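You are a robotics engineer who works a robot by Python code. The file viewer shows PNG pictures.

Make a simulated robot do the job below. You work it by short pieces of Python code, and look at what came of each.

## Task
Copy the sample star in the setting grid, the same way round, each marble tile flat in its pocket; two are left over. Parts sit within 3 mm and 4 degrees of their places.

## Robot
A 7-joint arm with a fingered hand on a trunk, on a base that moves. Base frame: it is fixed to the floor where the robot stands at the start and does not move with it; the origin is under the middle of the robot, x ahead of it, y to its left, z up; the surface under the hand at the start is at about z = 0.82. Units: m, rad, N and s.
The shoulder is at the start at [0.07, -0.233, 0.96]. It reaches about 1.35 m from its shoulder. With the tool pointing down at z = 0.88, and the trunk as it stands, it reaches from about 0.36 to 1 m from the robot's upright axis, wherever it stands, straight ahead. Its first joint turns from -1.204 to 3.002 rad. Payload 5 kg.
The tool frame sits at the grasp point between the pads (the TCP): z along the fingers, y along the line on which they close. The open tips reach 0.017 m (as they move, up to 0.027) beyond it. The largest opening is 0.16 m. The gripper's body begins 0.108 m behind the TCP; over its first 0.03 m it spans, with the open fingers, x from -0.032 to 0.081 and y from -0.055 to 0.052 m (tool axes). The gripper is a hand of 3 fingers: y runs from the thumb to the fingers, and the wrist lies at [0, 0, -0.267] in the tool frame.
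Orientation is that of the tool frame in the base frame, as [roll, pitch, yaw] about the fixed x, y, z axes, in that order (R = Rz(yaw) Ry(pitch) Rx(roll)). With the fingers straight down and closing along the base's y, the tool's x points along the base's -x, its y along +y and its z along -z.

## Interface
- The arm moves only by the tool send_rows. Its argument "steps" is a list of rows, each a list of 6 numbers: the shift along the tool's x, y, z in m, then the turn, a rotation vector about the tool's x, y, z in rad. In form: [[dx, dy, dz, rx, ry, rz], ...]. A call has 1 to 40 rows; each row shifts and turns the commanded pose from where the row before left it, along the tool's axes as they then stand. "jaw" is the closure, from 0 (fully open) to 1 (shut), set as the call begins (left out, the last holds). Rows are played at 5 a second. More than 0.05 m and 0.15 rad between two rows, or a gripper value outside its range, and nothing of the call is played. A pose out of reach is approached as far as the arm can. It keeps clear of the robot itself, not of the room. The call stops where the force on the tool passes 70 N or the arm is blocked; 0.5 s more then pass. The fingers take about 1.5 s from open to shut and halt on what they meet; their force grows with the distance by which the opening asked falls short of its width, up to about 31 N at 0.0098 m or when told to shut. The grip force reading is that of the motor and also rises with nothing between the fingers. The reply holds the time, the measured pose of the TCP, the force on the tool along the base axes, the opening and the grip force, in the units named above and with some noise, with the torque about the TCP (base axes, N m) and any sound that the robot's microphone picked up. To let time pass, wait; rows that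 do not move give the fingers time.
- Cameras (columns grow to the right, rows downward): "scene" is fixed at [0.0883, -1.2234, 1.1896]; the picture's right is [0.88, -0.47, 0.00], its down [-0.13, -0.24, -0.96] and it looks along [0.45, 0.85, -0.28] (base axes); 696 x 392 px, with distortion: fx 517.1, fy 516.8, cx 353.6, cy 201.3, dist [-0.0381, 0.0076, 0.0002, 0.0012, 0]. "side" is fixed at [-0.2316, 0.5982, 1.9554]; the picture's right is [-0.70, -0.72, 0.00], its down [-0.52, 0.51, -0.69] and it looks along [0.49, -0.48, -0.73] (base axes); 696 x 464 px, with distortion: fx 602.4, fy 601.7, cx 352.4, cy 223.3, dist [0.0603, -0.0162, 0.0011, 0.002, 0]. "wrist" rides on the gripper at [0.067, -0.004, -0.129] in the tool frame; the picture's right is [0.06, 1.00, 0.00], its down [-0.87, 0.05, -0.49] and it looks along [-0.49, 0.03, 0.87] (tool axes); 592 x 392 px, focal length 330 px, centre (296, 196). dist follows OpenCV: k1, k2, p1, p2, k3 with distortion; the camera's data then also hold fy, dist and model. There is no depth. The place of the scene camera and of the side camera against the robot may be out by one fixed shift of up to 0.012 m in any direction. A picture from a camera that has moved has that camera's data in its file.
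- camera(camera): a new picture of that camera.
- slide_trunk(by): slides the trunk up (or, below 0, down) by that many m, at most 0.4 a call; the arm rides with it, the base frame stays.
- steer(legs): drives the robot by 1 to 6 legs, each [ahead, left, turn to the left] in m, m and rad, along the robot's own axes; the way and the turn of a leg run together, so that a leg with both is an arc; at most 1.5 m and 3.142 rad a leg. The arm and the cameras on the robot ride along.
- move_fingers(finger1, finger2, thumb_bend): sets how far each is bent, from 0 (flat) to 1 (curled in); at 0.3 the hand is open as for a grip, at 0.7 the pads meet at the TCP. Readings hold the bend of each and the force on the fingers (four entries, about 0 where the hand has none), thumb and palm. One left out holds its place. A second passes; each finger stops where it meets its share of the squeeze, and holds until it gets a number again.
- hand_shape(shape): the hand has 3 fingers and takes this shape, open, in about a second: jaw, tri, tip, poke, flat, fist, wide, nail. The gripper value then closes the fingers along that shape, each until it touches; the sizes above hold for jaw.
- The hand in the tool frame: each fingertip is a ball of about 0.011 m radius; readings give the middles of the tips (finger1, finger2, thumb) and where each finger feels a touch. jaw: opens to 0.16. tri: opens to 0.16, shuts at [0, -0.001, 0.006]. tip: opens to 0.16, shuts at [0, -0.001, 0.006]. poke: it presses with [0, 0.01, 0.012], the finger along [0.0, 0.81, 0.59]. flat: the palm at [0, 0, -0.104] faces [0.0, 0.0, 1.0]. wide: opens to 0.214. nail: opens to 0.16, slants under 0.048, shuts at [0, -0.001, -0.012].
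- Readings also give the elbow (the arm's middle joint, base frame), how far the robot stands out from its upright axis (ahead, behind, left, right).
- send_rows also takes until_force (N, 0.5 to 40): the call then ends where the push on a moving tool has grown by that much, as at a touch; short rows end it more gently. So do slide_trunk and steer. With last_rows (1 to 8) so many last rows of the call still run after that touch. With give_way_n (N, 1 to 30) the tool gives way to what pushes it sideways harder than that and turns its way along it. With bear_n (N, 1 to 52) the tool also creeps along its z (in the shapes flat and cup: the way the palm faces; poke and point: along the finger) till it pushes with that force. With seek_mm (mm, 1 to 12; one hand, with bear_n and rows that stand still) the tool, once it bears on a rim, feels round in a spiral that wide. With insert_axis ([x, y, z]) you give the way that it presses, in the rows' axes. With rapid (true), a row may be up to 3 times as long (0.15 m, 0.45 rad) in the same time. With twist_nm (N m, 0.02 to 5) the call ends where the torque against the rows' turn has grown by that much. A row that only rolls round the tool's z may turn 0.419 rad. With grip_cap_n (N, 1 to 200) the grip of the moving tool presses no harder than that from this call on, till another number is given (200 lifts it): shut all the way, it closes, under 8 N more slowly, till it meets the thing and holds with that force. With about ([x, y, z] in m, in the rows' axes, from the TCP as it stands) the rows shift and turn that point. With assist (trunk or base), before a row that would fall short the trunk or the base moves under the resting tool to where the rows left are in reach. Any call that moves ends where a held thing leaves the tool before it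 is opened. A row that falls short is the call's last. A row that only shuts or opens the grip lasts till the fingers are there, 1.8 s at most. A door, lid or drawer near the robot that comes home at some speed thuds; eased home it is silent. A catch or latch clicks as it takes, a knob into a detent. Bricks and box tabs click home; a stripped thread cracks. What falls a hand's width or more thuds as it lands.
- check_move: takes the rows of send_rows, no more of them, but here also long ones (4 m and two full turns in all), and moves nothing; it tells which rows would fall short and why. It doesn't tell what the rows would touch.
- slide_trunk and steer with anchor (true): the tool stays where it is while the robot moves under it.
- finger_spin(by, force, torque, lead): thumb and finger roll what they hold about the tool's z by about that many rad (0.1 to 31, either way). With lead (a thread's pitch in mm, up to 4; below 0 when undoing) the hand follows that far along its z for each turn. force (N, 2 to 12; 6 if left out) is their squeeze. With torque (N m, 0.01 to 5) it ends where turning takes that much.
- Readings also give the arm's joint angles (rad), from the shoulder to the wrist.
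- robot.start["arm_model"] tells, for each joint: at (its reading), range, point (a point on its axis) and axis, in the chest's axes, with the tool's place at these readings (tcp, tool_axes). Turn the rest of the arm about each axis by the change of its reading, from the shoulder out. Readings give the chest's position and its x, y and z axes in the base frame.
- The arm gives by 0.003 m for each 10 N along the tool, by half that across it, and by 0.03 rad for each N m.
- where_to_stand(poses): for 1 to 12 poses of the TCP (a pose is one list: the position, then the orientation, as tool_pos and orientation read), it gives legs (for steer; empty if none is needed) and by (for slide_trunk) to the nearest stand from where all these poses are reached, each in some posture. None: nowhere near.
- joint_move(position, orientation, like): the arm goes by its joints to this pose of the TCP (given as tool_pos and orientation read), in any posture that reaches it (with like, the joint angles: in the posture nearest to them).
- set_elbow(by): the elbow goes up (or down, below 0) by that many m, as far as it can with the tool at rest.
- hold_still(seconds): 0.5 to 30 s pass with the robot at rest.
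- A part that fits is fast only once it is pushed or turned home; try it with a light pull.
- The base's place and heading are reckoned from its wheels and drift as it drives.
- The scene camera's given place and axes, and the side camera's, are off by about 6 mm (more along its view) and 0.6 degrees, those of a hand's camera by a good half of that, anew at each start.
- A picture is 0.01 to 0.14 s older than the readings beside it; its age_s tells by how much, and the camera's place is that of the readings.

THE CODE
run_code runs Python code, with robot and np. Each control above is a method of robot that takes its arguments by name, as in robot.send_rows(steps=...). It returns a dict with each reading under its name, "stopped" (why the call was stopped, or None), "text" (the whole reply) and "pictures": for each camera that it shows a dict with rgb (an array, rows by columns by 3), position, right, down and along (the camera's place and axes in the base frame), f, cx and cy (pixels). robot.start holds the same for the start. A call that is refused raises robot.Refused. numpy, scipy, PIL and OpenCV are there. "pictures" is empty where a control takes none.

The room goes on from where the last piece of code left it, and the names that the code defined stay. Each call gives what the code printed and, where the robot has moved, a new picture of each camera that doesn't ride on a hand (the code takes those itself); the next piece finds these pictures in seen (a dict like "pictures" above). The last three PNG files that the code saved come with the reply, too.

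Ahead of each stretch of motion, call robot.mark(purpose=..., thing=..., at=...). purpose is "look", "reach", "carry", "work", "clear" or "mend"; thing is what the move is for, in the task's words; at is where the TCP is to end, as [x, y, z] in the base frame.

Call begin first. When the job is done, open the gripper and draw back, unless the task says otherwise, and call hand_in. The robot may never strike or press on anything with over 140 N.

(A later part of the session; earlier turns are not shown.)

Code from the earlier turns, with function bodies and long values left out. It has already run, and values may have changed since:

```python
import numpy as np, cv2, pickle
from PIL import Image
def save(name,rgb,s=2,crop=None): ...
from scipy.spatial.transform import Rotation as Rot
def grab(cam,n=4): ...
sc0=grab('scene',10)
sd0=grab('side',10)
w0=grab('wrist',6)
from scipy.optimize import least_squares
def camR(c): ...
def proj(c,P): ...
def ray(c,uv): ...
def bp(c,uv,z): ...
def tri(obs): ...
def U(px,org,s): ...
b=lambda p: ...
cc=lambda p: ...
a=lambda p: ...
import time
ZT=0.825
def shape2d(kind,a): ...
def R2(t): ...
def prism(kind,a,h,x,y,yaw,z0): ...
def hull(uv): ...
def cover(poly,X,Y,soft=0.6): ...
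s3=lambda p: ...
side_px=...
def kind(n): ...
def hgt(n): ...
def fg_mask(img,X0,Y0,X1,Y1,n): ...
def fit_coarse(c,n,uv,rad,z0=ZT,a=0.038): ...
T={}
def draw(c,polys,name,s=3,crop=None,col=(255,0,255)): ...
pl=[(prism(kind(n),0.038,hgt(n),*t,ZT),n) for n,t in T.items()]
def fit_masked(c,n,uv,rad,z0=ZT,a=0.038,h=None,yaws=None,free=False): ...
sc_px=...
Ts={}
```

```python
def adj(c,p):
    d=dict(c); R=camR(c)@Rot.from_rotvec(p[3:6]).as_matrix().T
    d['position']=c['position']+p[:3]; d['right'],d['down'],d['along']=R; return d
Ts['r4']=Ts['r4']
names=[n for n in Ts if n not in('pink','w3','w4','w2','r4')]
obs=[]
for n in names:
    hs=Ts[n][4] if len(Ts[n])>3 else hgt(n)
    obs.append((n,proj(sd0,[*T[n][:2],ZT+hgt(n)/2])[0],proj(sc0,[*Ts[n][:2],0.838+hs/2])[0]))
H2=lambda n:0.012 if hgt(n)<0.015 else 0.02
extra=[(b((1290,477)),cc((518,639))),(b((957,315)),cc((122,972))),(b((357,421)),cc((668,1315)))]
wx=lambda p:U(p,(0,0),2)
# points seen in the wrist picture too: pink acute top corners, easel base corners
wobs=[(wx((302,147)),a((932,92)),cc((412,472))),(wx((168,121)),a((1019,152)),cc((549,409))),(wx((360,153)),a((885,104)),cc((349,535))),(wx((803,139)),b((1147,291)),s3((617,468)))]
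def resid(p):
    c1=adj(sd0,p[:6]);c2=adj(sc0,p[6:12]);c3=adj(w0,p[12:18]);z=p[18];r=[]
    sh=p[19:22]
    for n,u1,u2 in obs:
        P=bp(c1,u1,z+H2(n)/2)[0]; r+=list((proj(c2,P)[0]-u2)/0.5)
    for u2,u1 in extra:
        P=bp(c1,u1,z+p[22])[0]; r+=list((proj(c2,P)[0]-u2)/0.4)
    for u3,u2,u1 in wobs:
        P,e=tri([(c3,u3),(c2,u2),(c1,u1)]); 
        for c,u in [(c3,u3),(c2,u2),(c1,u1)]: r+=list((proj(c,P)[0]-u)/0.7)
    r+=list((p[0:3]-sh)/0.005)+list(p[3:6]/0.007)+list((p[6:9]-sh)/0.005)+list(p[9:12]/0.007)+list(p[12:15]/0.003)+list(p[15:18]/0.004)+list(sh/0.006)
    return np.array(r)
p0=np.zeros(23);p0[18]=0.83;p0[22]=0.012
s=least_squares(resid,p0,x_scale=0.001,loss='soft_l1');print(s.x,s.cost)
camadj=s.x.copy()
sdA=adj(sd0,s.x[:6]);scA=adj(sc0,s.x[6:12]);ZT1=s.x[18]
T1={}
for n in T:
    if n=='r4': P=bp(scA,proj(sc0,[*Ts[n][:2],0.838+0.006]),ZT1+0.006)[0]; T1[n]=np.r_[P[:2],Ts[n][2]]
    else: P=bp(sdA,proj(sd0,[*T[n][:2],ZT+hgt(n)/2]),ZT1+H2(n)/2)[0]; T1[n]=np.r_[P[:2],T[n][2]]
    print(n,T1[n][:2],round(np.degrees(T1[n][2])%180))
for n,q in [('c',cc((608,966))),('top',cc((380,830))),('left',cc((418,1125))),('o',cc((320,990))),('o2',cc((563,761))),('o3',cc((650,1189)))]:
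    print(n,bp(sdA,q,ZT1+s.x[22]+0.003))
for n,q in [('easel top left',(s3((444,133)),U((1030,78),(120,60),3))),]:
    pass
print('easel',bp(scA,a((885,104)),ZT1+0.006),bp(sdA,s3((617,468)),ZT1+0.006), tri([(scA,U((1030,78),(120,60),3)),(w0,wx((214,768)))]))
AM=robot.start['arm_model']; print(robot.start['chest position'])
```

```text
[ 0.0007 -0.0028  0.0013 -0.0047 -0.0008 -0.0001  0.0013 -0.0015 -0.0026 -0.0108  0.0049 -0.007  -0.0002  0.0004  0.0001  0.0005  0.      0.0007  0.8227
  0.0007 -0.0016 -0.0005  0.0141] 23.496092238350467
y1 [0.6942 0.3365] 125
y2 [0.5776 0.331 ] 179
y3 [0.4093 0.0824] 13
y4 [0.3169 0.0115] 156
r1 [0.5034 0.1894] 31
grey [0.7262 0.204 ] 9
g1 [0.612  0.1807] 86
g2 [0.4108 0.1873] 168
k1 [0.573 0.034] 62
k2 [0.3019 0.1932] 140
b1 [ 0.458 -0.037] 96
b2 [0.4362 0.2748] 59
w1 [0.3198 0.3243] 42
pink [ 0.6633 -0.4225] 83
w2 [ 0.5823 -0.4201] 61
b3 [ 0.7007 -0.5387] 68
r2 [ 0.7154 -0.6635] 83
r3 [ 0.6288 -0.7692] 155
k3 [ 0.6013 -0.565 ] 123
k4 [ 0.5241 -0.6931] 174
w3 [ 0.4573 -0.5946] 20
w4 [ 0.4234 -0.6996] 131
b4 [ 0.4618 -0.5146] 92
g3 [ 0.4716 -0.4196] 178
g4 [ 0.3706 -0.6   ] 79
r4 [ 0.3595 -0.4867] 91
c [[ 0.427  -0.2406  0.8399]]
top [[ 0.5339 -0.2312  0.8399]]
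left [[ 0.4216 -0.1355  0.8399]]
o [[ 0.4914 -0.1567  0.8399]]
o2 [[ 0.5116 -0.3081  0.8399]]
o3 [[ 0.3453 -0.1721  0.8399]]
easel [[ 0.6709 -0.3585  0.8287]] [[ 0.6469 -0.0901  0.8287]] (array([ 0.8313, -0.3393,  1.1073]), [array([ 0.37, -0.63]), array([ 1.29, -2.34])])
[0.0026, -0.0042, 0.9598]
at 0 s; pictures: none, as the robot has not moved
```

```python
D0=np.diag([-1.,1,-1])
def Rt(psi): return Rot.from_euler('z',psi).as_matrix()@D0
def Rof(r): return Rot.from_euler('xyz',r['orientation']).as_matrix()
def psi_of(R): return np.arctan2(-R[0,1],R[1,1])
def rows_from(p0,R0,poses):
    rows=[];p,R=np.array(p0,float),R0
    for q,Q in poses:
        rows.append([float(v) for v in np.r_[R.T@(np.array(q)-p),Rot.from_matrix(R.T@Q).as_rotvec()]]); p,R=np.array(q,float),Q
    return rows
st=robot.start
P0,R0=np.array(st['tool_pos']),Rof(st)
def chk(p,psi):
    r=robot.check_move(steps=rows_from(P0,R0,[([0.5,-0.23,0.95],Rt(psi/2)),([p[0],p[1],0.92],Rt(psi)),(p,Rt(psi))]))
    return r
r=chk([0.317,0.012,0.84],0); print({k:v for k,v in r.items() if k!='pictures'})
for n in ['y4','k2','w1','y1','r3','r2','g4','r4','w4']:
    for d in [-60,0,60,120]:
        r=chk([*T1[n][:2],0.84],np.radians(d)); print(n,d,r['text'][:260].replace('\n',' | '))
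for d in [-90,-45,0,45,90,135]:
    r=chk([0.335,-0.21,0.85],np.radians(d)); print('near pocket',d,r['text'][:260].replace('\n',' | '))
```

```text
as now bent (base frame): [[0.248, 0.267, 0.834], [0.233, 0.293, 0.834], [0.398, 0.371, 0.836]]
y1 -60 every row is in reach | fingertips at the last pose, as now bent (base frame): [[0.764, 0.395, 0.834], [0.779, 0.369, 0.834], [0.613, 0.291, 0.836]]
y1 0 every row is in reach | fingertips at the last pose, as now bent (base frame): [[0.678, 0.427, 0.834], [0.708, 0.427, 0.834], [0.693, 0.245, 0.836]]
y1 60 would fall short: row 2 (row 2: the arm would meet the robot's body; short by 0.008 m and 0.0 rad; another posture of the arm reaches the last pose; with assist the robot looks for a place from which the rows are in reach) | fingertips at the last pose, as now b
y1 120 would fall short: row 2 (row 2: the arm would meet the robot's body; short by 0.019 m and 0.035 rad; another posture of the arm reaches the last pose; with assist the robot looks for a place from which the rows are in reach) | fingertips at the last pose, as now
r3 -60 would fall short: row 2, 3 (row 2: joint 3, 5 at its end (1 is at the shoulder); short by 0.339 m and 0.332 rad; another posture of the arm reaches the last pose; with assist the robot looks for a place from which the rows are in reach) | fingertips at the last 
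r3 0 would fall short: row 2, 3 (row 2: joint 3, 5 at its end (1 is at the shoulder); short by 0.339 m and 0.0 rad; another posture of the arm reaches the last pose; with assist the robot looks for a place from which the rows are in reach) | fingertips at the last po
r3 60 would fall short: row 2, 3 (row 2: joint 3, 5 at its end (1 is at the shoulder); short by 0.339 m and 0.332 rad; another posture of the arm reaches the last pose; with assist the robot looks for a place from which the rows are in reach) | fingertips at the last 
r3 120 would fall short: row 2, 3 (row 2: joint 3, 5 at its end (1 is at the shoulder); short by 0.339 m and 0.646 rad; another posture of the arm reaches the last pose; with assist the robot looks for a place from which the rows are in reach) | fingertips at the last 
r2 -60 would fall short: row 2, 3 (row 2: joint 3, 5 at its end (1 is at the shoulder); short by 0.207 m and 0.227 rad; another posture of the arm reaches the last pose; with assist the robot looks for a place from which the rows are in reach) | fingertips at the last 
r2 0 would fall short: row 2, 3 (row 2: joint 3, 5 at its end (1 is at the shoulder); short by 0.207 m and 0.0 rad; another posture of the arm reaches the last pose; with assist the robot looks for a place from which the rows are in reach) | fingertips at the last po
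r2 60 would fall short: row 2, 3 (row 2: joint 3, 5 at its end (1 is at the shoulder); short by 0.207 m and 0.227 rad; another posture of the arm reaches the last pose; with assist the robot looks for a place from which the rows are in reach) | fingertips at the last 
r2 120 would fall short: row 2, 3 (row 2: joint 3, 5 at its end (1 is at the shoulder); short by 0.207 m and 0.454 rad; another posture of the arm reaches the last pose; with assist the robot looks for a place from which the rows are in reach) | fingertips at the last 
g4 -60 would fall short: row 2, 3 (row 2: joint 1, 5 at its end (1 is at the shoulder); short by 0.253 m and 0.332 rad; another posture of the arm reaches the last pose; with assist the robot looks for a place from which the rows are in reach) | fingertips at the last 
g4 0 would fall short: row 2, 3 (row 2: joint 1, 5 at its end (1 is at the shoulder); short by 0.253 m and 0.0 rad; another posture of the arm reaches the last pose; with assist the robot looks for a place from which the rows are in reach) | fingertips at the last po
g4 60 would fall short: row 2, 3 (row 2: joint 1, 5 at its end (1 is at the shoulder); short by 0.253 m and 0.332 rad; another posture of the arm reaches the last pose; with assist the robot looks for a place from which the rows are in reach) | fingertips at the last 
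g4 120 would fall short: row 2, 3 (row 2: joint 1, 5 at its end (1 is at the shoulder); short by 0.254 m and 0.681 rad; another posture of the arm reaches the last pose; with assist the robot looks for a place from which the rows are in reach) | fingertips at the last 
r4 -60 would fall short: row 2, 3 (row 2: joint 1, 5 at its end (1 is at the shoulder); short by 0.156 m and 0.279 rad; another posture of the arm reaches the last pose; with assist the robot looks for a place from which the rows are in reach) | fingertips at the last 
r4 0 would fall short: row 2, 3 (row 2: joint 1, 5 at its end (1 is at the shoulder); short by 0.156 m and 0.0 rad; another posture of the arm reaches the last pose; with assist the robot looks for a place from which the rows are in reach) | fingertips at the last po
r4 60 would fall short: row 2, 3 (row 2: joint 1, 5 at its end (1 is at the shoulder); short by 0.156 m and 0.279 rad; another posture of the arm reaches the last pose; with assist the robot looks for a place from which the rows are in reach) | fingertips at the last 
r4 120 would fall short: row 2, 3 (row 2: joint 1, 5 at its end (1 is at the shoulder); short by 0.157 m and 0.559 rad; another posture of the arm reaches the last pose; with assist the robot looks for a place from which the rows are in reach) | fingertips at the last 
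w4 -60 would fall short: row 2, 3 (row 2: joint 1, 5 at its end (1 is at the shoulder); short by 0.325 m and 0.349 rad; another posture of the arm reaches the last pose; with assist the robot looks for a place from which the rows are in reach) | fingertips at the last 
w4 0 would fall short: row 2, 3 (row 2: joint 1, 5 at its end (1 is at the shoulder); short by 0.325 m and 0.0 rad; another posture of the arm reaches the last pose; with assist the robot looks for a place from which the rows are in reach) | fingertips at the last po
w4 60 would fall short: row 2, 3 (row 2: joint 1, 5 at its end (1 is at the shoulder); short by 0.325 m and 0.349 rad; another posture of the arm reaches the last pose; with assist the robot looks for a place from which the rows are in reach) | fingertips at the last 
w4 120 would fall short: row 2, 3 (row 2: joint 1, 5 at its end (1 is at the shoulder); short by 0.327 m and 0.716 rad; another posture of the arm reaches the last pose; with assist the robot looks for a place from which the rows are in reach) | fingertips at the last 
near pocket -90 would fall short: row 2, 3 (row 2: joint 1, 4 at its end (1 is at the shoulder); short by 0.07 m and 0.314 rad; the last pose is in reach with the trunk moved by -0.25 m; with assist the robot looks for a place from which the rows are in reach) | fingertips at t
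near pocket -45 would fall short: row 2, 3 (row 2: joint 1, 4 at its end (1 is at the shoulder); short by 0.07 m and 0.175 rad; the last pose is in reach with the trunk moved by -0.2 m; with assist the robot looks for a place from which the rows are in reach) | fingertips at th
near pocket 0 would fall short: row 2, 3 (row 2: joint 1, 4 at its end (1 is at the shoulder); short by 0.07 m and 0.0 rad; the last pose is in reach with the trunk moved by -0.2 m; with assist the robot looks for a place from which the rows are in reach) | fingertips at the 
near pocket 45 would fall short: row 2, 3 (row 2: joint 1, 4 at its end (1 is at the shoulder); short by 0.07 m and 0.175 rad; the last pose is in reach with the trunk moved by -0.2 m; with assist the robot looks for a place from which the rows are in reach) | fingertips at th
near pocket 90 would fall short: row 2, 3 (row 2: joint 1, 4 at its end (1 is at the shoulder); short by 0.07 m and 0.314 rad; the last pose is in reach with the trunk moved by -0.2 m; with assist the robot looks for a place from which the rows are in reach) | fingertips at th
near pocket 135 would fall short: row 2, 3 (row 2: joint 1, 4 at its end (1 is at the shoulder); short by 0.07 m and 0.471 rad; the last pose is in reach with the trunk moved by -0.2 m; with assist the robot looks for a place from which the rows are in reach) | fingertips at th
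at 0 s; pictures: scene, side
```

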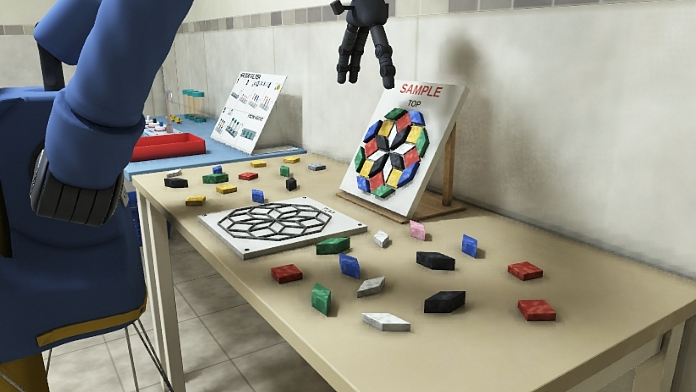

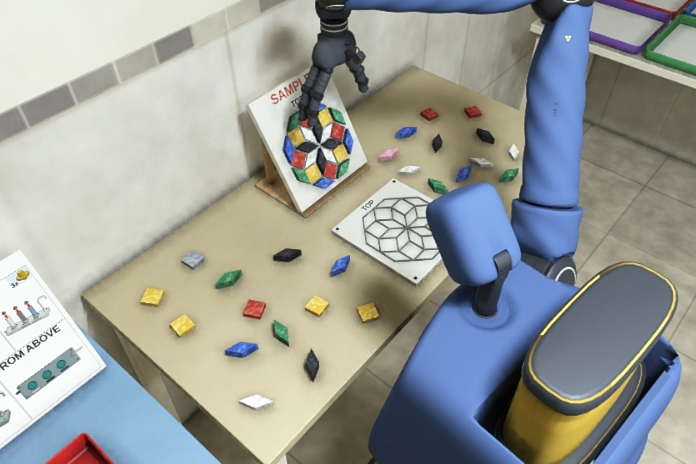

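```python
qa=np.array(AM['at']);RG=np.array(AM['range']);PT=np.array(AM['point']);AX=np.array(AM['axis']);AX/=np.linalg.norm(AX,axis=1,keepdims=True)
TCP0=np.array(AM['tcp']);TA=np.array(AM['tool_axes']).T
def rodr(k,t):
    K=np.array([[0,-k[2],k[1]],[k[2],0,-k[0]],[-k[1],k[0],0]]);return np.eye(3)+np.sin(t)*K+(1-np.cos(t))*K@K
def fk(q):
    R=np.eye(3);t=np.zeros(3);pts=[];ax=[]
    for i in range(7):
        pts.append(R@PT[i]+t);ax.append(R@AX[i])
        Ri=rodr(AX[i],q[i]-qa[i]); t=t+R@(PT[i]-Ri@PT[i]); R=R@Ri
    return R@TCP0+t,R@TA,np.array(pts),np.array(ax)
def ik(p,R,q0,it=60,ns=0.0,free7=True):
    q=np.array(q0,float)
    for k in range(it):
        pp,RR,pts,ax=fk(q)
        e=np.r_[p-pp,Rot.from_matrix(R@RR.T).as_rotvec()*0.3]
        J=np.r_[np.cross(ax,pp-pts).T,ax.T*0.3]
        if np.linalg.norm(e)<2e-4 and (ns==0 or k>it-2): break
        Jp=J.T@np.linalg.inv(J@J.T+1e-4*np.eye(6))
        dq=Jp@e
        if ns and k<it-6:
            g=np.exp(-(q-RG[:,0])/0.15)-np.exp(-(RG[:,1]-q)/0.15); g[6]=0
            dq+=(np.eye(7)-Jp@J)@g*ns
        dq*=min(1,0.4/(np.abs(dq).max()+1e-9)); q=q+dq
        q[:6]=np.clip(q[:6],RG[:6,0],RG[:6,1])
    pp,RR,pts,ax=fk(q); e=np.r_[p-pp,Rot.from_matrix(R@RR.T).as_rotvec()*0.3]
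    return q,np.linalg.norm(e),pts
marg=lambda q:np.minimum(q-RG[:,0],RG[:,1]-q)[:6].min()
rng=np.random.default_rng(0)
def families(p,n=40):
    out=[]
    for i in range(n):
        q,e,pts=ik(p,Rt(0),rng.uniform(RG[:,0],RG[:,1]),it=50,ns=0.3)
        if e<1e-3:
            q[6]=(q[6]+np.pi)%(2*np.pi)-np.pi
            if not any(np.abs(q-o[0])[:6].max()<0.35 for o in out): out.append((q,pts))
    return sorted(out,key=lambda o:-marg(o[0]))
for dx in [0,-0.15]:
  for dz in [-0.25,0,0.25,0.5]:
    ch=np.array([dx,0,0.96+dz])
    print('stand',dx,dz)
    for q,pts in families(np.array([0.427,-0.24,0.85])-ch,24)[:4]:
        print('   ',q.round(2),round(marg(q),2),'elbow',(pts[3]+ch).round(2),'w',(pts[4]+ch).round(2))
ps=[[*T1[n][:2],0.84,np.pi,0,np.pi] for n in ['y4','k2','w1','y1','r3','r2','g4','r4','w4']]+[[0.335,-0.21,0.85,np.pi,0,np.pi]]
print(robot.where_to_stand(poses=[[float(v) for v in p] for p in ps])['text'])
```

```text
stand 0 -0.25
    [ 0.01  2.5   0.77  2.2  -1.28  1.12  1.21] 0.07 elbow [ 0.09 -0.55  1.18] w [ 0.35 -0.21  1.16]
stand 0 0
stand 0 0.25
stand 0 0.5
    [ 1.42  0.85 -2.14  2.31 -1.1  -0.51  1.36] 0.2 elbow [ 0.45 -0.63  1.39] w [ 0.47 -0.25  1.2 ]
stand -0.15 -0.25
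    [ 2.89  0.56 -2.35  1.92 -1.38  0.99  1.01] 0.08 elbow [ 0.06 -0.5   1.18] w [ 0.36 -0.2   1.17]
stand -0.15 0
    [ 2.53  0.75 -2.24  2.23 -1.21  0.56  1.35] 0.26 elbow [ 0.18 -0.59  1.3 ] w [ 0.38 -0.23  1.2 ]
    [-0.58  2.4   0.87  2.23 -1.18  0.57  1.35] 0.16 elbow [ 0.18 -0.58  1.31] w [ 0.38 -0.23  1.2 ]
stand -0.15 0.25
    [ 2.04  0.79 -2.2   2.26 -1.15  0.08  1.38] 0.25 elbow [ 0.3  -0.61  1.38] w [ 0.42 -0.24  1.21]
    [-0.97  2.43  0.74  2.27 -0.98  0.1   1.4 ] 0.13 elbow [ 0.3  -0.57  1.44] w [ 0.42 -0.24  1.21]
stand -0.15 0.5
    [ 1.48  0.79 -2.06  2.04 -1.09 -0.3   1.19] 0.38 elbow [ 0.33 -0.61  1.41] w [ 0.45 -0.25  1.21]
legs: [[0.0, 0.0, 0.262]]
by: -0.2
at 0 s; pictures: scene, side
```

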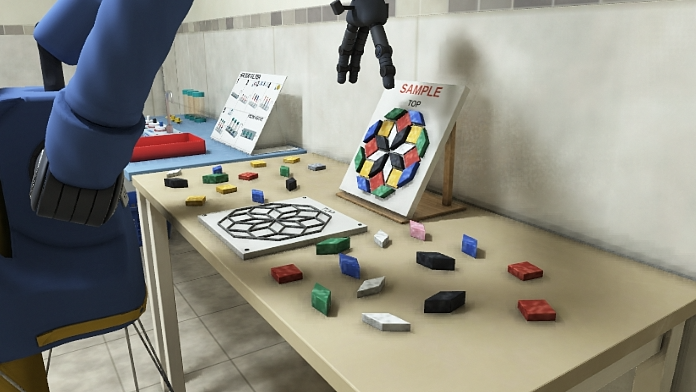

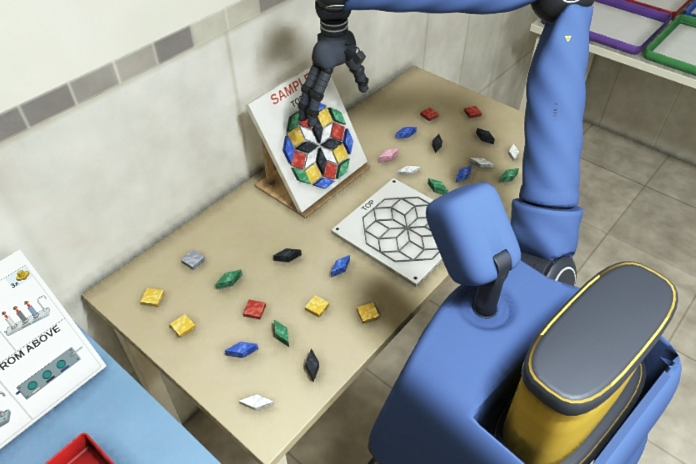

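```python
use=[n for n in T1 if n not in('pink','grey')]
key=[np.r_[T1[n][:2],0.84] for n in ['y4','k2','w1','y1','r3','r2','g4','r4','w4']]+[np.array([0.335,-0.24,0.85]),np.array([0.335,-0.24,0.93]),np.array([0.36,-0.487,0.93])]
def evalstand(dx,dy,dz,th,verbose=False):
    ch=np.array([dx,dy,0.96+dz]);Rz=Rot.from_euler('z',th).as_matrix()
    q0,e,_=ik(Rz.T@(np.array([0.5,-0.23,0.9])-ch),Rz.T@Rt(0),[2.0,0.8,-2.1,2.1,-1.1,0.1,1.3],it=30,ns=0.1)
    ms=[]
    for p in key:
        q,e,pts=ik(Rz.T@(p-ch),Rz.T@Rt(0),q0,it=40,ns=0.1)
        ms.append(marg(q) if e<1e-3 else -e*3)
        if verbose: print(p,q.round(2),round(ms[-1],2),'elbow',(Rz@pts[3]+ch).round(2))
    return ms
t0=time.time();res=[]
for dx in [-0.1,-0.17,-0.24]:
  for dy in [0,0.1]:
    for dz in [0.1,0.25,0.4,0.55]:
        ms=evalstand(dx,dy,dz,0); res.append((min(ms),dx,dy,dz)); print(dx,dy,dz,np.round(ms,2))
print(time.time()-t0)
```

```text
-0.1 0 0.1 [ 0.04  0.3   0.17  0.07  0.02  0.09 -0.61 -0.2  -0.5  -0.15 -0.07 -0.24]
-0.1 0 0.25 [ 0.07  0.29  0.11  0.08  0.16  0.22 -0.14  0.01 -0.11 -0.12 -0.17 -0.1 ]
-0.1 0 0.4 [ 0.2   0.27  0.1   0.06  0.36  0.37  0.25  0.28  0.27  0.08 -0.02  0.11]
-0.1 0 0.55 [ 0.37  0.3   0.12 -0.06  0.41  0.41  0.41  0.41  0.41  0.29  0.17  0.36]
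-0.1 0.1 0.1 [-0.12  0.13  0.33  0.26  0.    0.06 -0.74 -0.62 -0.61 -0.08 -0.01 -0.54]
-0.1 0.1 0.25 [-0.07  0.15  0.26  0.27  0.16  0.2  -0.14 -0.14 -0.13 -0.05 -0.1  -0.44]
-0.1 0.1 0.4 [0.1  0.28 0.24 0.26 0.36 0.37 0.24 0.25 0.27 0.11 0.02 0.03]
-0.1 0.1 0.55 [0.33 0.35 0.27 0.22 0.39 0.4  0.42 0.42 0.42 0.32 0.2  0.4 ]
-0.17 0 0.1 [ 0.17  0.4   0.2  -0.09  0.05  0.1  -0.27 -0.01 -0.22  0.07  0.11 -0.07]
-0.17 0 0.25 [ 0.19  0.35  0.15 -0.05  0.2   0.23  0.02  0.1   0.04  0.09  0.07  0.02]
-0.17 0 0.4 [ 0.31  0.32  0.14 -0.2   0.36  0.36  0.29  0.31  0.31  0.21  0.13  0.18]
-0.17 0 0.55 [ 0.4   0.34  0.15 -0.43  0.39  0.38  0.41  0.41  0.41  0.41  0.3   0.4 ]
-0.17 0.1 0.1 [ 0.08  0.25  0.36  0.19  0.    0.04 -0.49 -0.28 -0.29  0.11  0.12 -0.44]
-0.17 0.1 0.25 [ 0.1   0.27  0.31  0.2   0.17  0.19 -0.06  0.01  0.03  0.12  0.1  -0.12]
-0.17 0.1 0.4 [0.23 0.38 0.29 0.18 0.33 0.31 0.28 0.29 0.31 0.24 0.16 0.11]
-0.17 0.1 0.55 [0.42 0.37 0.3  0.1  0.18 0.06 0.42 0.42 0.42 0.43 0.32 0.4 ]
-0.24 0 0.1 [ 0.31  0.42  0.21 -0.26  0.04  0.05 -0.02  0.05 -0.01  0.23  0.26  0.  ]
-0.24 0 0.25 [ 0.33  0.38  0.18 -0.33  0.2   0.2   0.11  0.17  0.13  0.25  0.23  0.09]
-0.24 0 0.4 [ 0.4   0.36  0.16 -0.39  0.32  0.26  0.33  0.34  0.34  0.35  0.29  0.23]
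-0.24 0 0.55 [ 0.42  0.37  0.16 -0.69  0.2  -0.17  0.41  0.42  0.41  0.42  0.41  0.4 ]
-0.24 0.1 0.1 [ 0.23  0.38  0.37  0.06 -0.79 -0.84 -0.15 -0.02 -0.03  0.19  0.15 -0.16]
-0.24 0.1 0.25 [ 0.25  0.4   0.34  0.08 -0.26 -0.42  0.07  0.1   0.11  0.25  0.21  0.01]
-0.24 0.1 0.4 [ 0.37  0.39  0.32  0.02 -0.21 -0.38  0.32  0.32  0.34  0.35  0.28  0.18]
-0.24 0.1 0.55 [ 0.44  0.39  0.32 -0.35 -0.6  -0.61  0.42  0.42  0.41  0.43  0.41  0.41]
10.360011100769043
at 0 s; pictures: none, as the robot has not moved
```

```python
for dx,dy,dz in [(0,0,0.55),(0,0.06,0.55),(-0.06,0.06,0.55),(-0.1,0.07,0.5),(-0.12,0.08,0.5),(-0.12,0.08,0.53)]:
    print(dx,dy,dz,np.round(evalstand(dx,dy,dz,0),2))
evalstand(-0.12,0.08,0.52,0,True)
# trunk rise with the tool held still
q=qa.copy()
for dz in np.arange(0,0.56,0.08):
    q,e,pts=ik(np.array([0.66,-0.2165,1.118])-[0,0,0.96+dz],Rt(0),q,it=15,ns=0.03); print(round(dz,2),q.round(2),round(e,4),(pts[3]+[0,0,0.96+dz]).round(2))
save('a.png',seen['scene']['rgb'],2);save('b.png',seen['side']['rgb'],2)
```

```text
0 0 0.55 [0.28 0.21 0.06 0.11 0.42 0.43 0.4  0.34 0.41 0.15 0.01 0.21]
0 0.06 0.55 [0.23 0.29 0.14 0.22 0.43 0.43 0.41 0.4  0.41 0.16 0.02 0.28]
-0.06 0.06 0.55 [0.3  0.32 0.18 0.18 0.41 0.42 0.41 0.42 0.42 0.24 0.11 0.37]
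-0.1 0.07 0.5 [0.27 0.35 0.21 0.18 0.4  0.4  0.41 0.41 0.41 0.23 0.12 0.28]
-0.12 0.08 0.5 [0.29 0.35 0.24 0.17 0.39 0.39 0.41 0.41 0.41 0.26 0.16 0.29]
-0.12 0.08 0.53 [0.34 0.35 0.24 0.16 0.39 0.39 0.41 0.42 0.42 0.31 0.2  0.35]
[0.3169 0.0115 0.84  ] [ 1.42  0.41 -2.16  2.19 -1.08 -0.48  1.7 ] 0.32 elbow [ 0.46 -0.35  1.38]
[0.3019 0.1932 0.84  ] [ 1.43  0.03 -2.12  2.02 -1.11 -0.36  1.94] 0.35 elbow [ 0.5  -0.14  1.38]
[0.3198 0.3243 0.84  ] [ 1.4  -0.16 -2.05  1.79 -1.15 -0.25  1.93] 0.24 elbow [ 0.49 -0.03  1.37]
[0.6942 0.3365 0.84  ] [ 1.4  -0.24 -2.05  0.87 -1.12  0.15  1.18] 0.17 elbow [0.48 0.01 1.38]
[ 0.6288 -0.7692  0.84  ] [ 1.41  0.96 -2.18  0.79 -0.94  0.42 -0.  ] 0.39 elbow [ 0.29 -0.59  1.41]
[ 0.7154 -0.6635  0.84  ] [ 1.42  0.81 -2.18  0.76 -0.96  0.42  0.12] 0.39 elbow [ 0.35 -0.53  1.4 ]
[ 0.3706 -0.6     0.84  ] [ 1.5   1.45 -2.15  1.78 -0.93 -0.13  0.29] 0.41 elbow [ 0.05 -0.7   1.46]
[ 0.3595 -0.4867  0.84  ] [ 1.47  1.38 -2.15  1.96 -0.94 -0.25  0.5 ] 0.42 elbow [ 0.08 -0.7   1.45]
[ 0.4234 -0.6996  0.84  ] [ 1.5   1.38 -2.15  1.5  -0.93  0.03  0.13] 0.41 elbow [ 0.08 -0.7   1.45]
[ 0.335 -0.24   0.85 ] [ 1.43  1.01 -2.15  2.22 -1.02 -0.46  1.09] 0.29 elbow [ 0.27 -0.61  1.42]
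[ 0.335 -0.24   0.93 ] [ 1.6   1.04 -2.17  2.33 -1.12 -0.37  1.2 ] 0.18 elbow [ 0.26 -0.62  1.47]
[ 0.36  -0.487  0.93 ] [ 1.67  1.46 -2.16  2.06 -1.13 -0.21  0.55] 0.33 elbow [ 0.04 -0.7   1.47]
0.0 [ 2.78  0.44 -2.37  1.7  -1.41  1.01  0.89] 0.0 [ 0.27 -0.44  1.44]
0.08 [ 2.71  0.52 -2.33  1.84 -1.3   0.88  1.06] 0.0 [ 0.3  -0.48  1.49]
0.16 [ 2.62  0.57 -2.3   1.94 -1.22  0.76  1.18] 0.0 [ 0.33 -0.51  1.53]
0.24 [ 2.52  0.61 -2.3   2.02 -1.16  0.63  1.26] 0.0 [ 0.36 -0.53  1.58]
0.32 [ 2.42  0.63 -2.31  2.07 -1.1   0.5   1.3 ] 0.0 [ 0.4  -0.54  1.62]
0.4 [ 2.3   0.64 -2.33  2.09 -1.05  0.36  1.33] 0.0 [ 0.43 -0.54  1.66]
0.48 [ 2.17  0.63 -2.34  2.09 -1.01  0.24  1.33] 0.0 [ 0.47 -0.54  1.69]
0.56 [ 2.04  0.63 -2.35  2.06 -0.97  0.12  1.32] 0.0 [ 0.5  -0.54  1.71]
at 0 s; pictures: a.png, b.png
```

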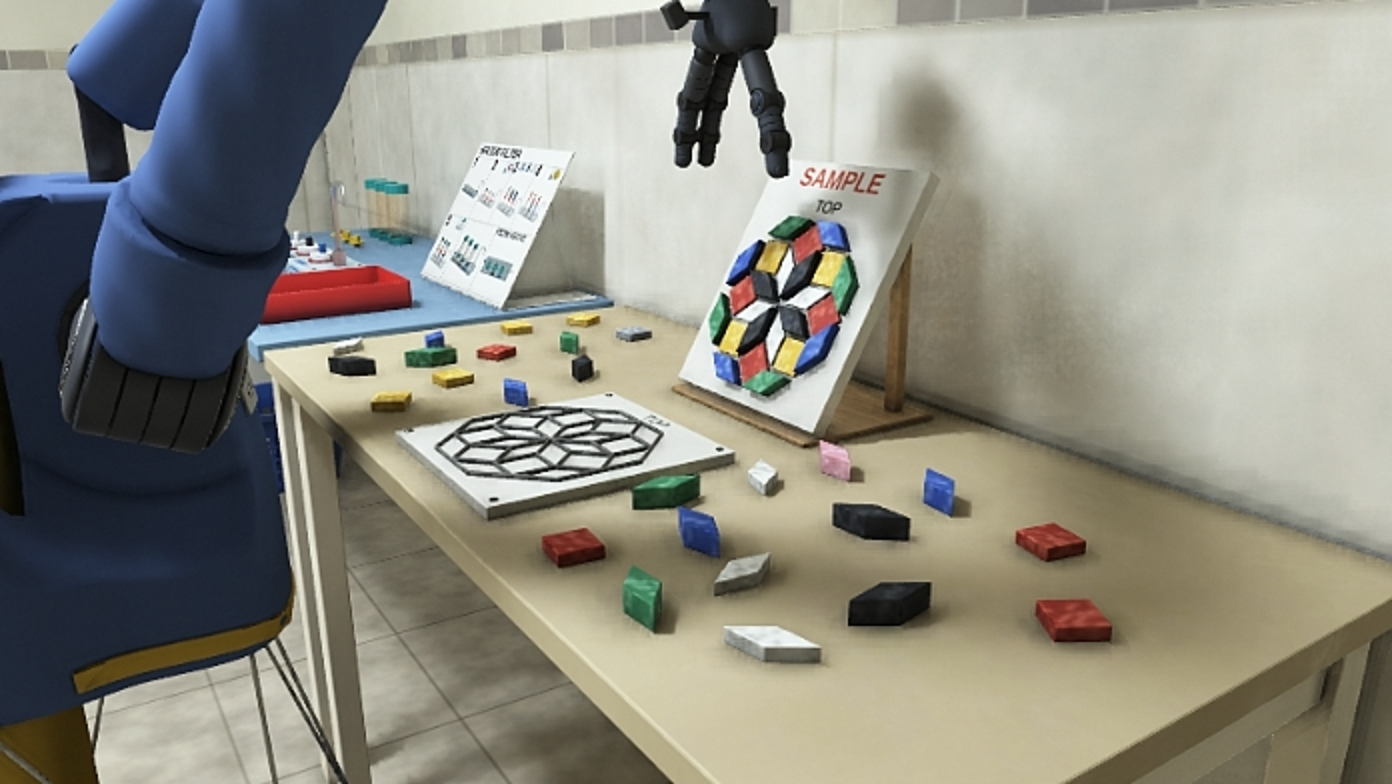

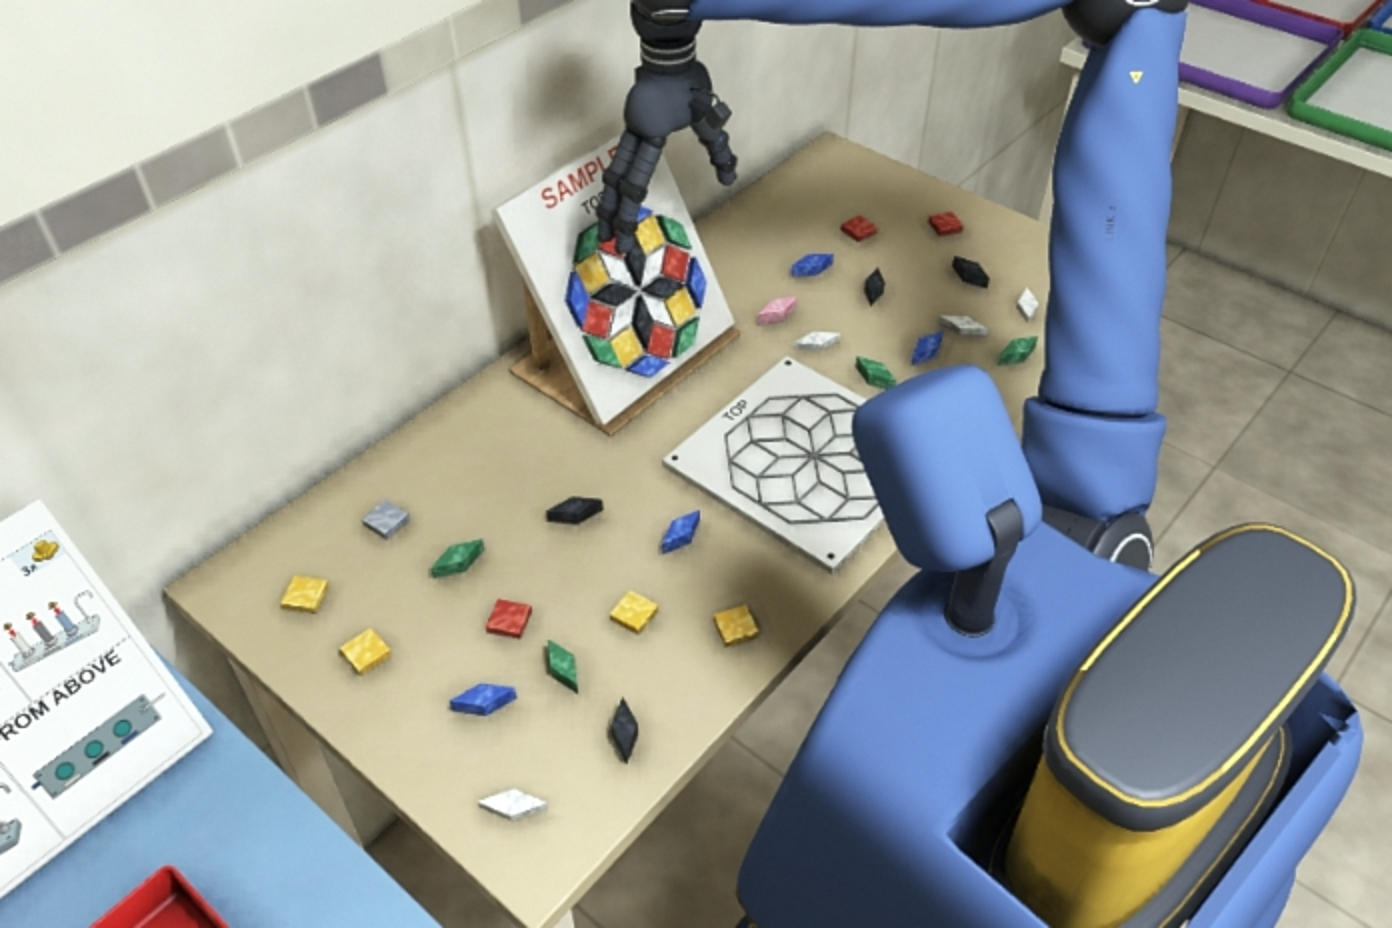

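```python
robot.mark(purpose='reach',thing='white marble tile (trunk up so that all tiles and pockets are in reach)',at=[0.66,-0.2165,1.118])
r=robot.slide_trunk(by=0.4,anchor=True); print(r['text'])
if not r['stopped']:
    r=robot.slide_trunk(by=0.12,anchor=True); print(r['text'])
last=r
```

```text
clock: 6.4
tool_pos: [0.6588, -0.2176, 1.1173]
orientation: [3.14, -0.001, -3.141]
contact_force: [0.5, 0.4, -0.2]
wrist_torque: [-0.01, 0.01, 0.0]
width: 0.1597
grasp_force: 0.0
shape: jaw
bend: [0.3, 0.3, 0.3]
finger forces: [0.0, 0.0, 0.0, 0.0, 0.0, 0.0]
fingertips: [[0.0142, 0.0896, 0.0074], [-0.0144, 0.0905, 0.0071], [0.0005, -0.0917, 0.0049]]
joint angles: [2.311, 0.63, -2.316, 2.112, -1.058, 0.367, 1.354]
elbow: [0.4327, -0.541, 1.6592]
trunk travel left (down, up): [-0.75, 0.19]
robot x, y, heading: [-0.003, 0.0045, -0.0]
stands out: [0.716, 0.28, 0.28, 0.646]
chest position: [0.0071, -0.0055, 1.3585]
chest axes: [[1.0, 0.0, -0.0041], [0.0, 1.0, 0.0038], [0.0041, -0.0038, 1.0]]
clock: 8.6
tool_pos: [0.6587, -0.218, 1.1168]
orientation: [3.14, -0.001, -3.141]
contact_force: [-0.5, 0.7, -0.3]
wrist_torque: [-0.04, -0.02, 0.02]
width: 0.1597
grasp_force: 0.1
shape: jaw
bend: [0.3, 0.3, 0.3]
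finger forces: [0.1, 0.0, 0.0, 0.1, 0.0, 0.0]
fingertips: [[0.0142, 0.0896, 0.0074], [-0.0144, 0.0905, 0.0071], [0.0005, -0.0917, 0.0049]]
joint angles: [2.138, 0.611, -2.368, 2.103, -0.97, 0.182, 1.361]
elbow: [0.4859, -0.5356, 1.7075]
trunk travel left (down, up): [-0.87, 0.07]
robot x, y, heading: [-0.003, 0.0045, -0.0]
stands out: [0.71, 0.28, 0.28, 0.638]
chest position: [0.0056, -0.0059, 1.4761]
chest axes: [[1.0, 0.0, -0.0043], [0.0, 1.0, 0.0038], [0.0043, -0.0038, 1.0]]
at 9 s; pictures: scene, side
```

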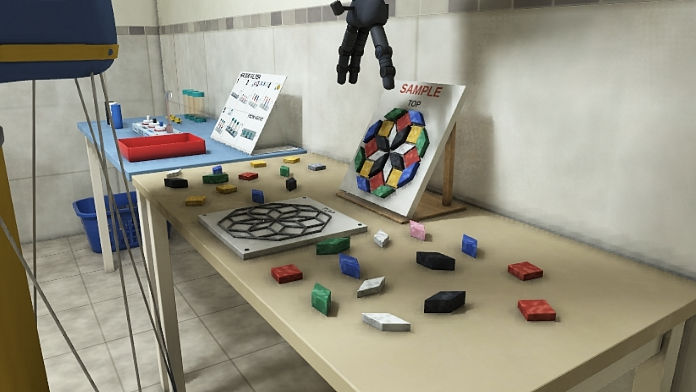

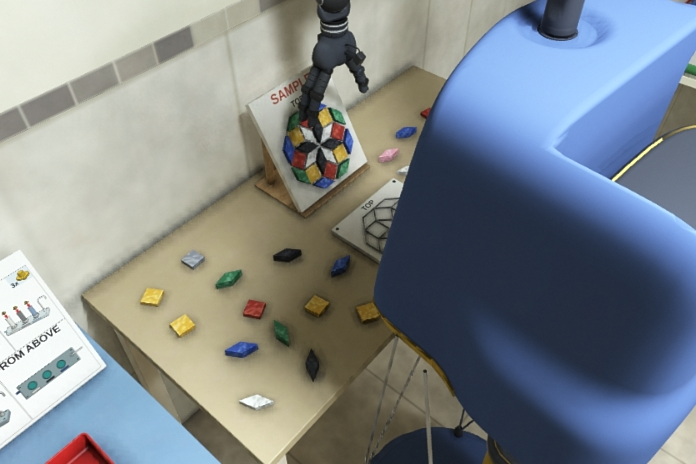

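```python
def cur(): return np.array(last['tool_pos']),Rof(last)
def chk(p,psi):
    P0,R0=cur()
    r=robot.check_move(steps=rows_from(P0,R0,[([0.45,-0.23,0.92],Rt(psi/2)),([p[0],p[1],0.92],Rt(psi)),(p,Rt(psi))]))
    return r['text'].split('fingertips')[0][:150].replace('\n',' ')
for n in ['y4','k2','w1','y1','r3','r2','g4','r4','w4']:
    for d in [-60,60]:
        print(n,d,chk([*T1[n][:2],0.84],np.radians(d)))
for d in [-90,0,90,135]:
    print('near pocket',d,chk([0.335,-0.25,0.85],np.radians(d)))
```

```text
y4 -60 would fall short: row 2, 3 (row 2: joint 5, 7 at its end (1 is at the shoulder); short by 0.066 m and 0.122 rad; another posture of the arm reaches th
y4 60 every row is in reach 
k2 -60 would fall short: row 2, 3 (row 2: joint 5, 7 at its end (1 is at the shoulder); short by 0.161 m and 0.192 rad; another posture of the arm reaches th
k2 60 every row is in reach 
w1 -60 would fall short: row 2, 3 (row 2: joint 5, 7 at its end (1 is at the shoulder); short by 0.2 m and 0.192 rad; the last pose is in reach with the trun
w1 60 every row is in reach 
y1 -60 every row is in reach 
y1 60 every row is in reach 
r3 -60 every row is in reach 
r3 60 every row is in reach 
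r2 -60 every row is in reach 
r2 60 every row is in reach 
g4 -60 every row is in reach 
g4 60 every row is in reach 
r4 -60 every row is in reach 
r4 60 every row is in reach 
w4 -60 every row is in reach 
w4 60 every row is in reach 
near pocket -90 would fall short: row 2, 3 (row 2: joint 4 at its end (1 is at the shoulder); short by 0.025 m and 0.175 rad; another posture of the arm reaches the l
near pocket 0 would fall short: row 2 (row 2: joint 3, 4 at its end (1 is at the shoulder); short by 0.02 m and 0.0 rad; another posture of the arm reaches the last
near pocket 90 would fall short: row 2 (row 2: joint 4 at its end (1 is at the shoulder); short by 0.025 m and 0.175 rad; another posture of the arm reaches the last
near pocket 135 would fall short: row 2 (row 2: joint 3, 4 at its end (1 is at the shoulder); short by 0.021 m and 0.192 rad; another posture of the arm reaches the l
at 9 s; pictures: scene, side
```

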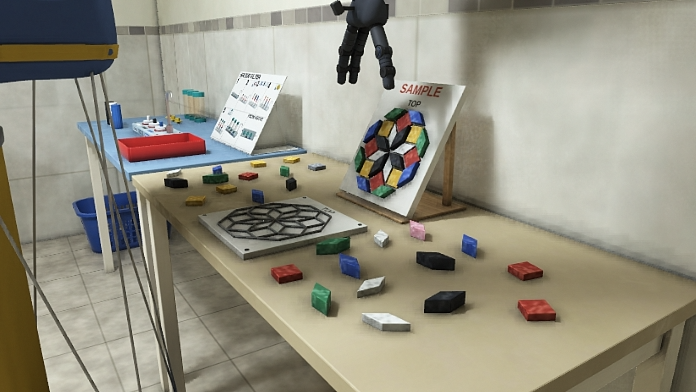

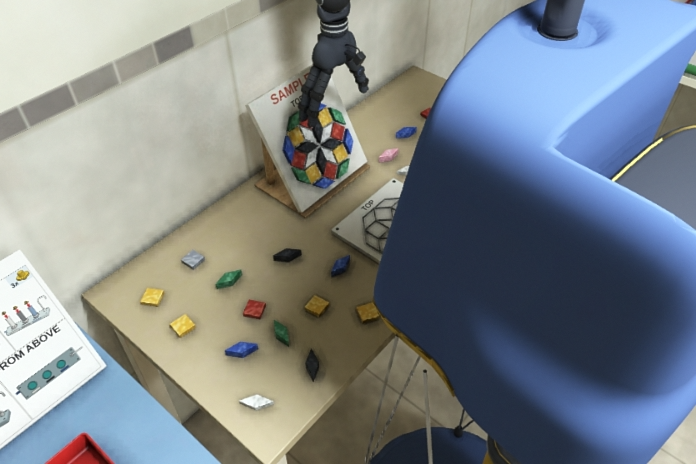

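```python
robot.mark(purpose='reach',thing='white marble tile (base back so that the near pockets are in reach)',at=[0.54,-0.138,1.117])
r=robot.steer(legs=[[-0.12,0.08,0.0]]); print(r['text'])
r=robot.hand_shape(shape='tip'); print(r['text'])
last=r
w1=grab('wrist',3)
print({k:v for k,v in w1.items() if k!='rgb'})
save('a.png',w1['rgb'],2)
sc=grab('scene',3); save('b.png',sc['rgb'],6,(220,0,380,130))
```

```text
clock: 10.1
tool_pos: [0.5429, -0.143, 1.1138]
orientation: [3.139, -0.006, 3.139]
contact_force: [0.2, 0.4, 0.2]
wrist_torque: [0.03, 0.0, -0.03]
width: 0.1598
grasp_force: 0.0
shape: jaw
bend: [0.3, 0.3, 0.3]
finger forces: [0.0, 0.1, 0.0, 0.1, 0.0, 0.0]
fingertips: [[0.0152, 0.0897, 0.0063], [-0.0148, 0.0902, 0.0058], [0.0005, -0.0917, 0.0049]]
joint angles: [2.136, 0.613, -2.37, 2.096, -0.969, 0.183, 1.356]
elbow: [0.3653, -0.4574, 1.7086]
trunk travel left (down, up): [-0.867, 0.073]
robot x, y, heading: [-0.1203, 0.0774, -0.002]
stands out: [0.716, 0.28, 0.28, 0.641]
chest position: [-0.1091, 0.0719, 1.476]
chest axes: [[1.0, -0.0021, -0.0062], [0.0021, 1.0, 0.0052], [0.0062, -0.0052, 1.0]]
clock: 11.0
tool_pos: [0.5402, -0.141, 1.1159]
orientation: [3.139, 0.0, 3.14]
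contact_force: [0.2, 0.4, 0.3]
wrist_torque: [-0.02, 0.01, 0.02]
width: 0.1598
grasp_force: 0.0
shape: tip
bend: [0.3, 0.3, 0.3]
finger forces: [0.0, 0.1, 0.0, 0.0, 0.0, 0.0]
fingertips: [[0.0152, 0.0897, 0.0063], [-0.0148, 0.0902, 0.0058], [0.0005, -0.0917, 0.0049]]
joint angles: [2.138, 0.613, -2.367, 2.103, -0.97, 0.18, 1.361]
elbow: [0.366, -0.4568, 1.713]
trunk travel left (down, up): [-0.867, 0.073]
robot x, y, heading: [-0.1199, 0.0772, -0.002]
stands out: [0.71, 0.28, 0.28, 0.639]
chest position: [-0.1123, 0.0734, 1.4764]
chest axes: [[1.0, -0.0021, -0.0044], [0.0021, 1.0, 0.0039], [0.0044, -0.004, 1.0]]
{'position': array([ 0.4744, -0.1446,  1.2448]), 'right': array([-0.0605,  0.9982,  0.0007]), 'down': array([0.8698, 0.0523, 0.4907]), 'along': array([ 0.4897,  0.0302, -0.8713]), 'f': 330.4, 'cx': 296.0, 'cy': 196.0, 'age_s': 0.025, 'reply': {'stopped': None, 'text': 'taken', 'taken': ''}}
at 11 s; pictures: scene, side, a.png, b.png
```

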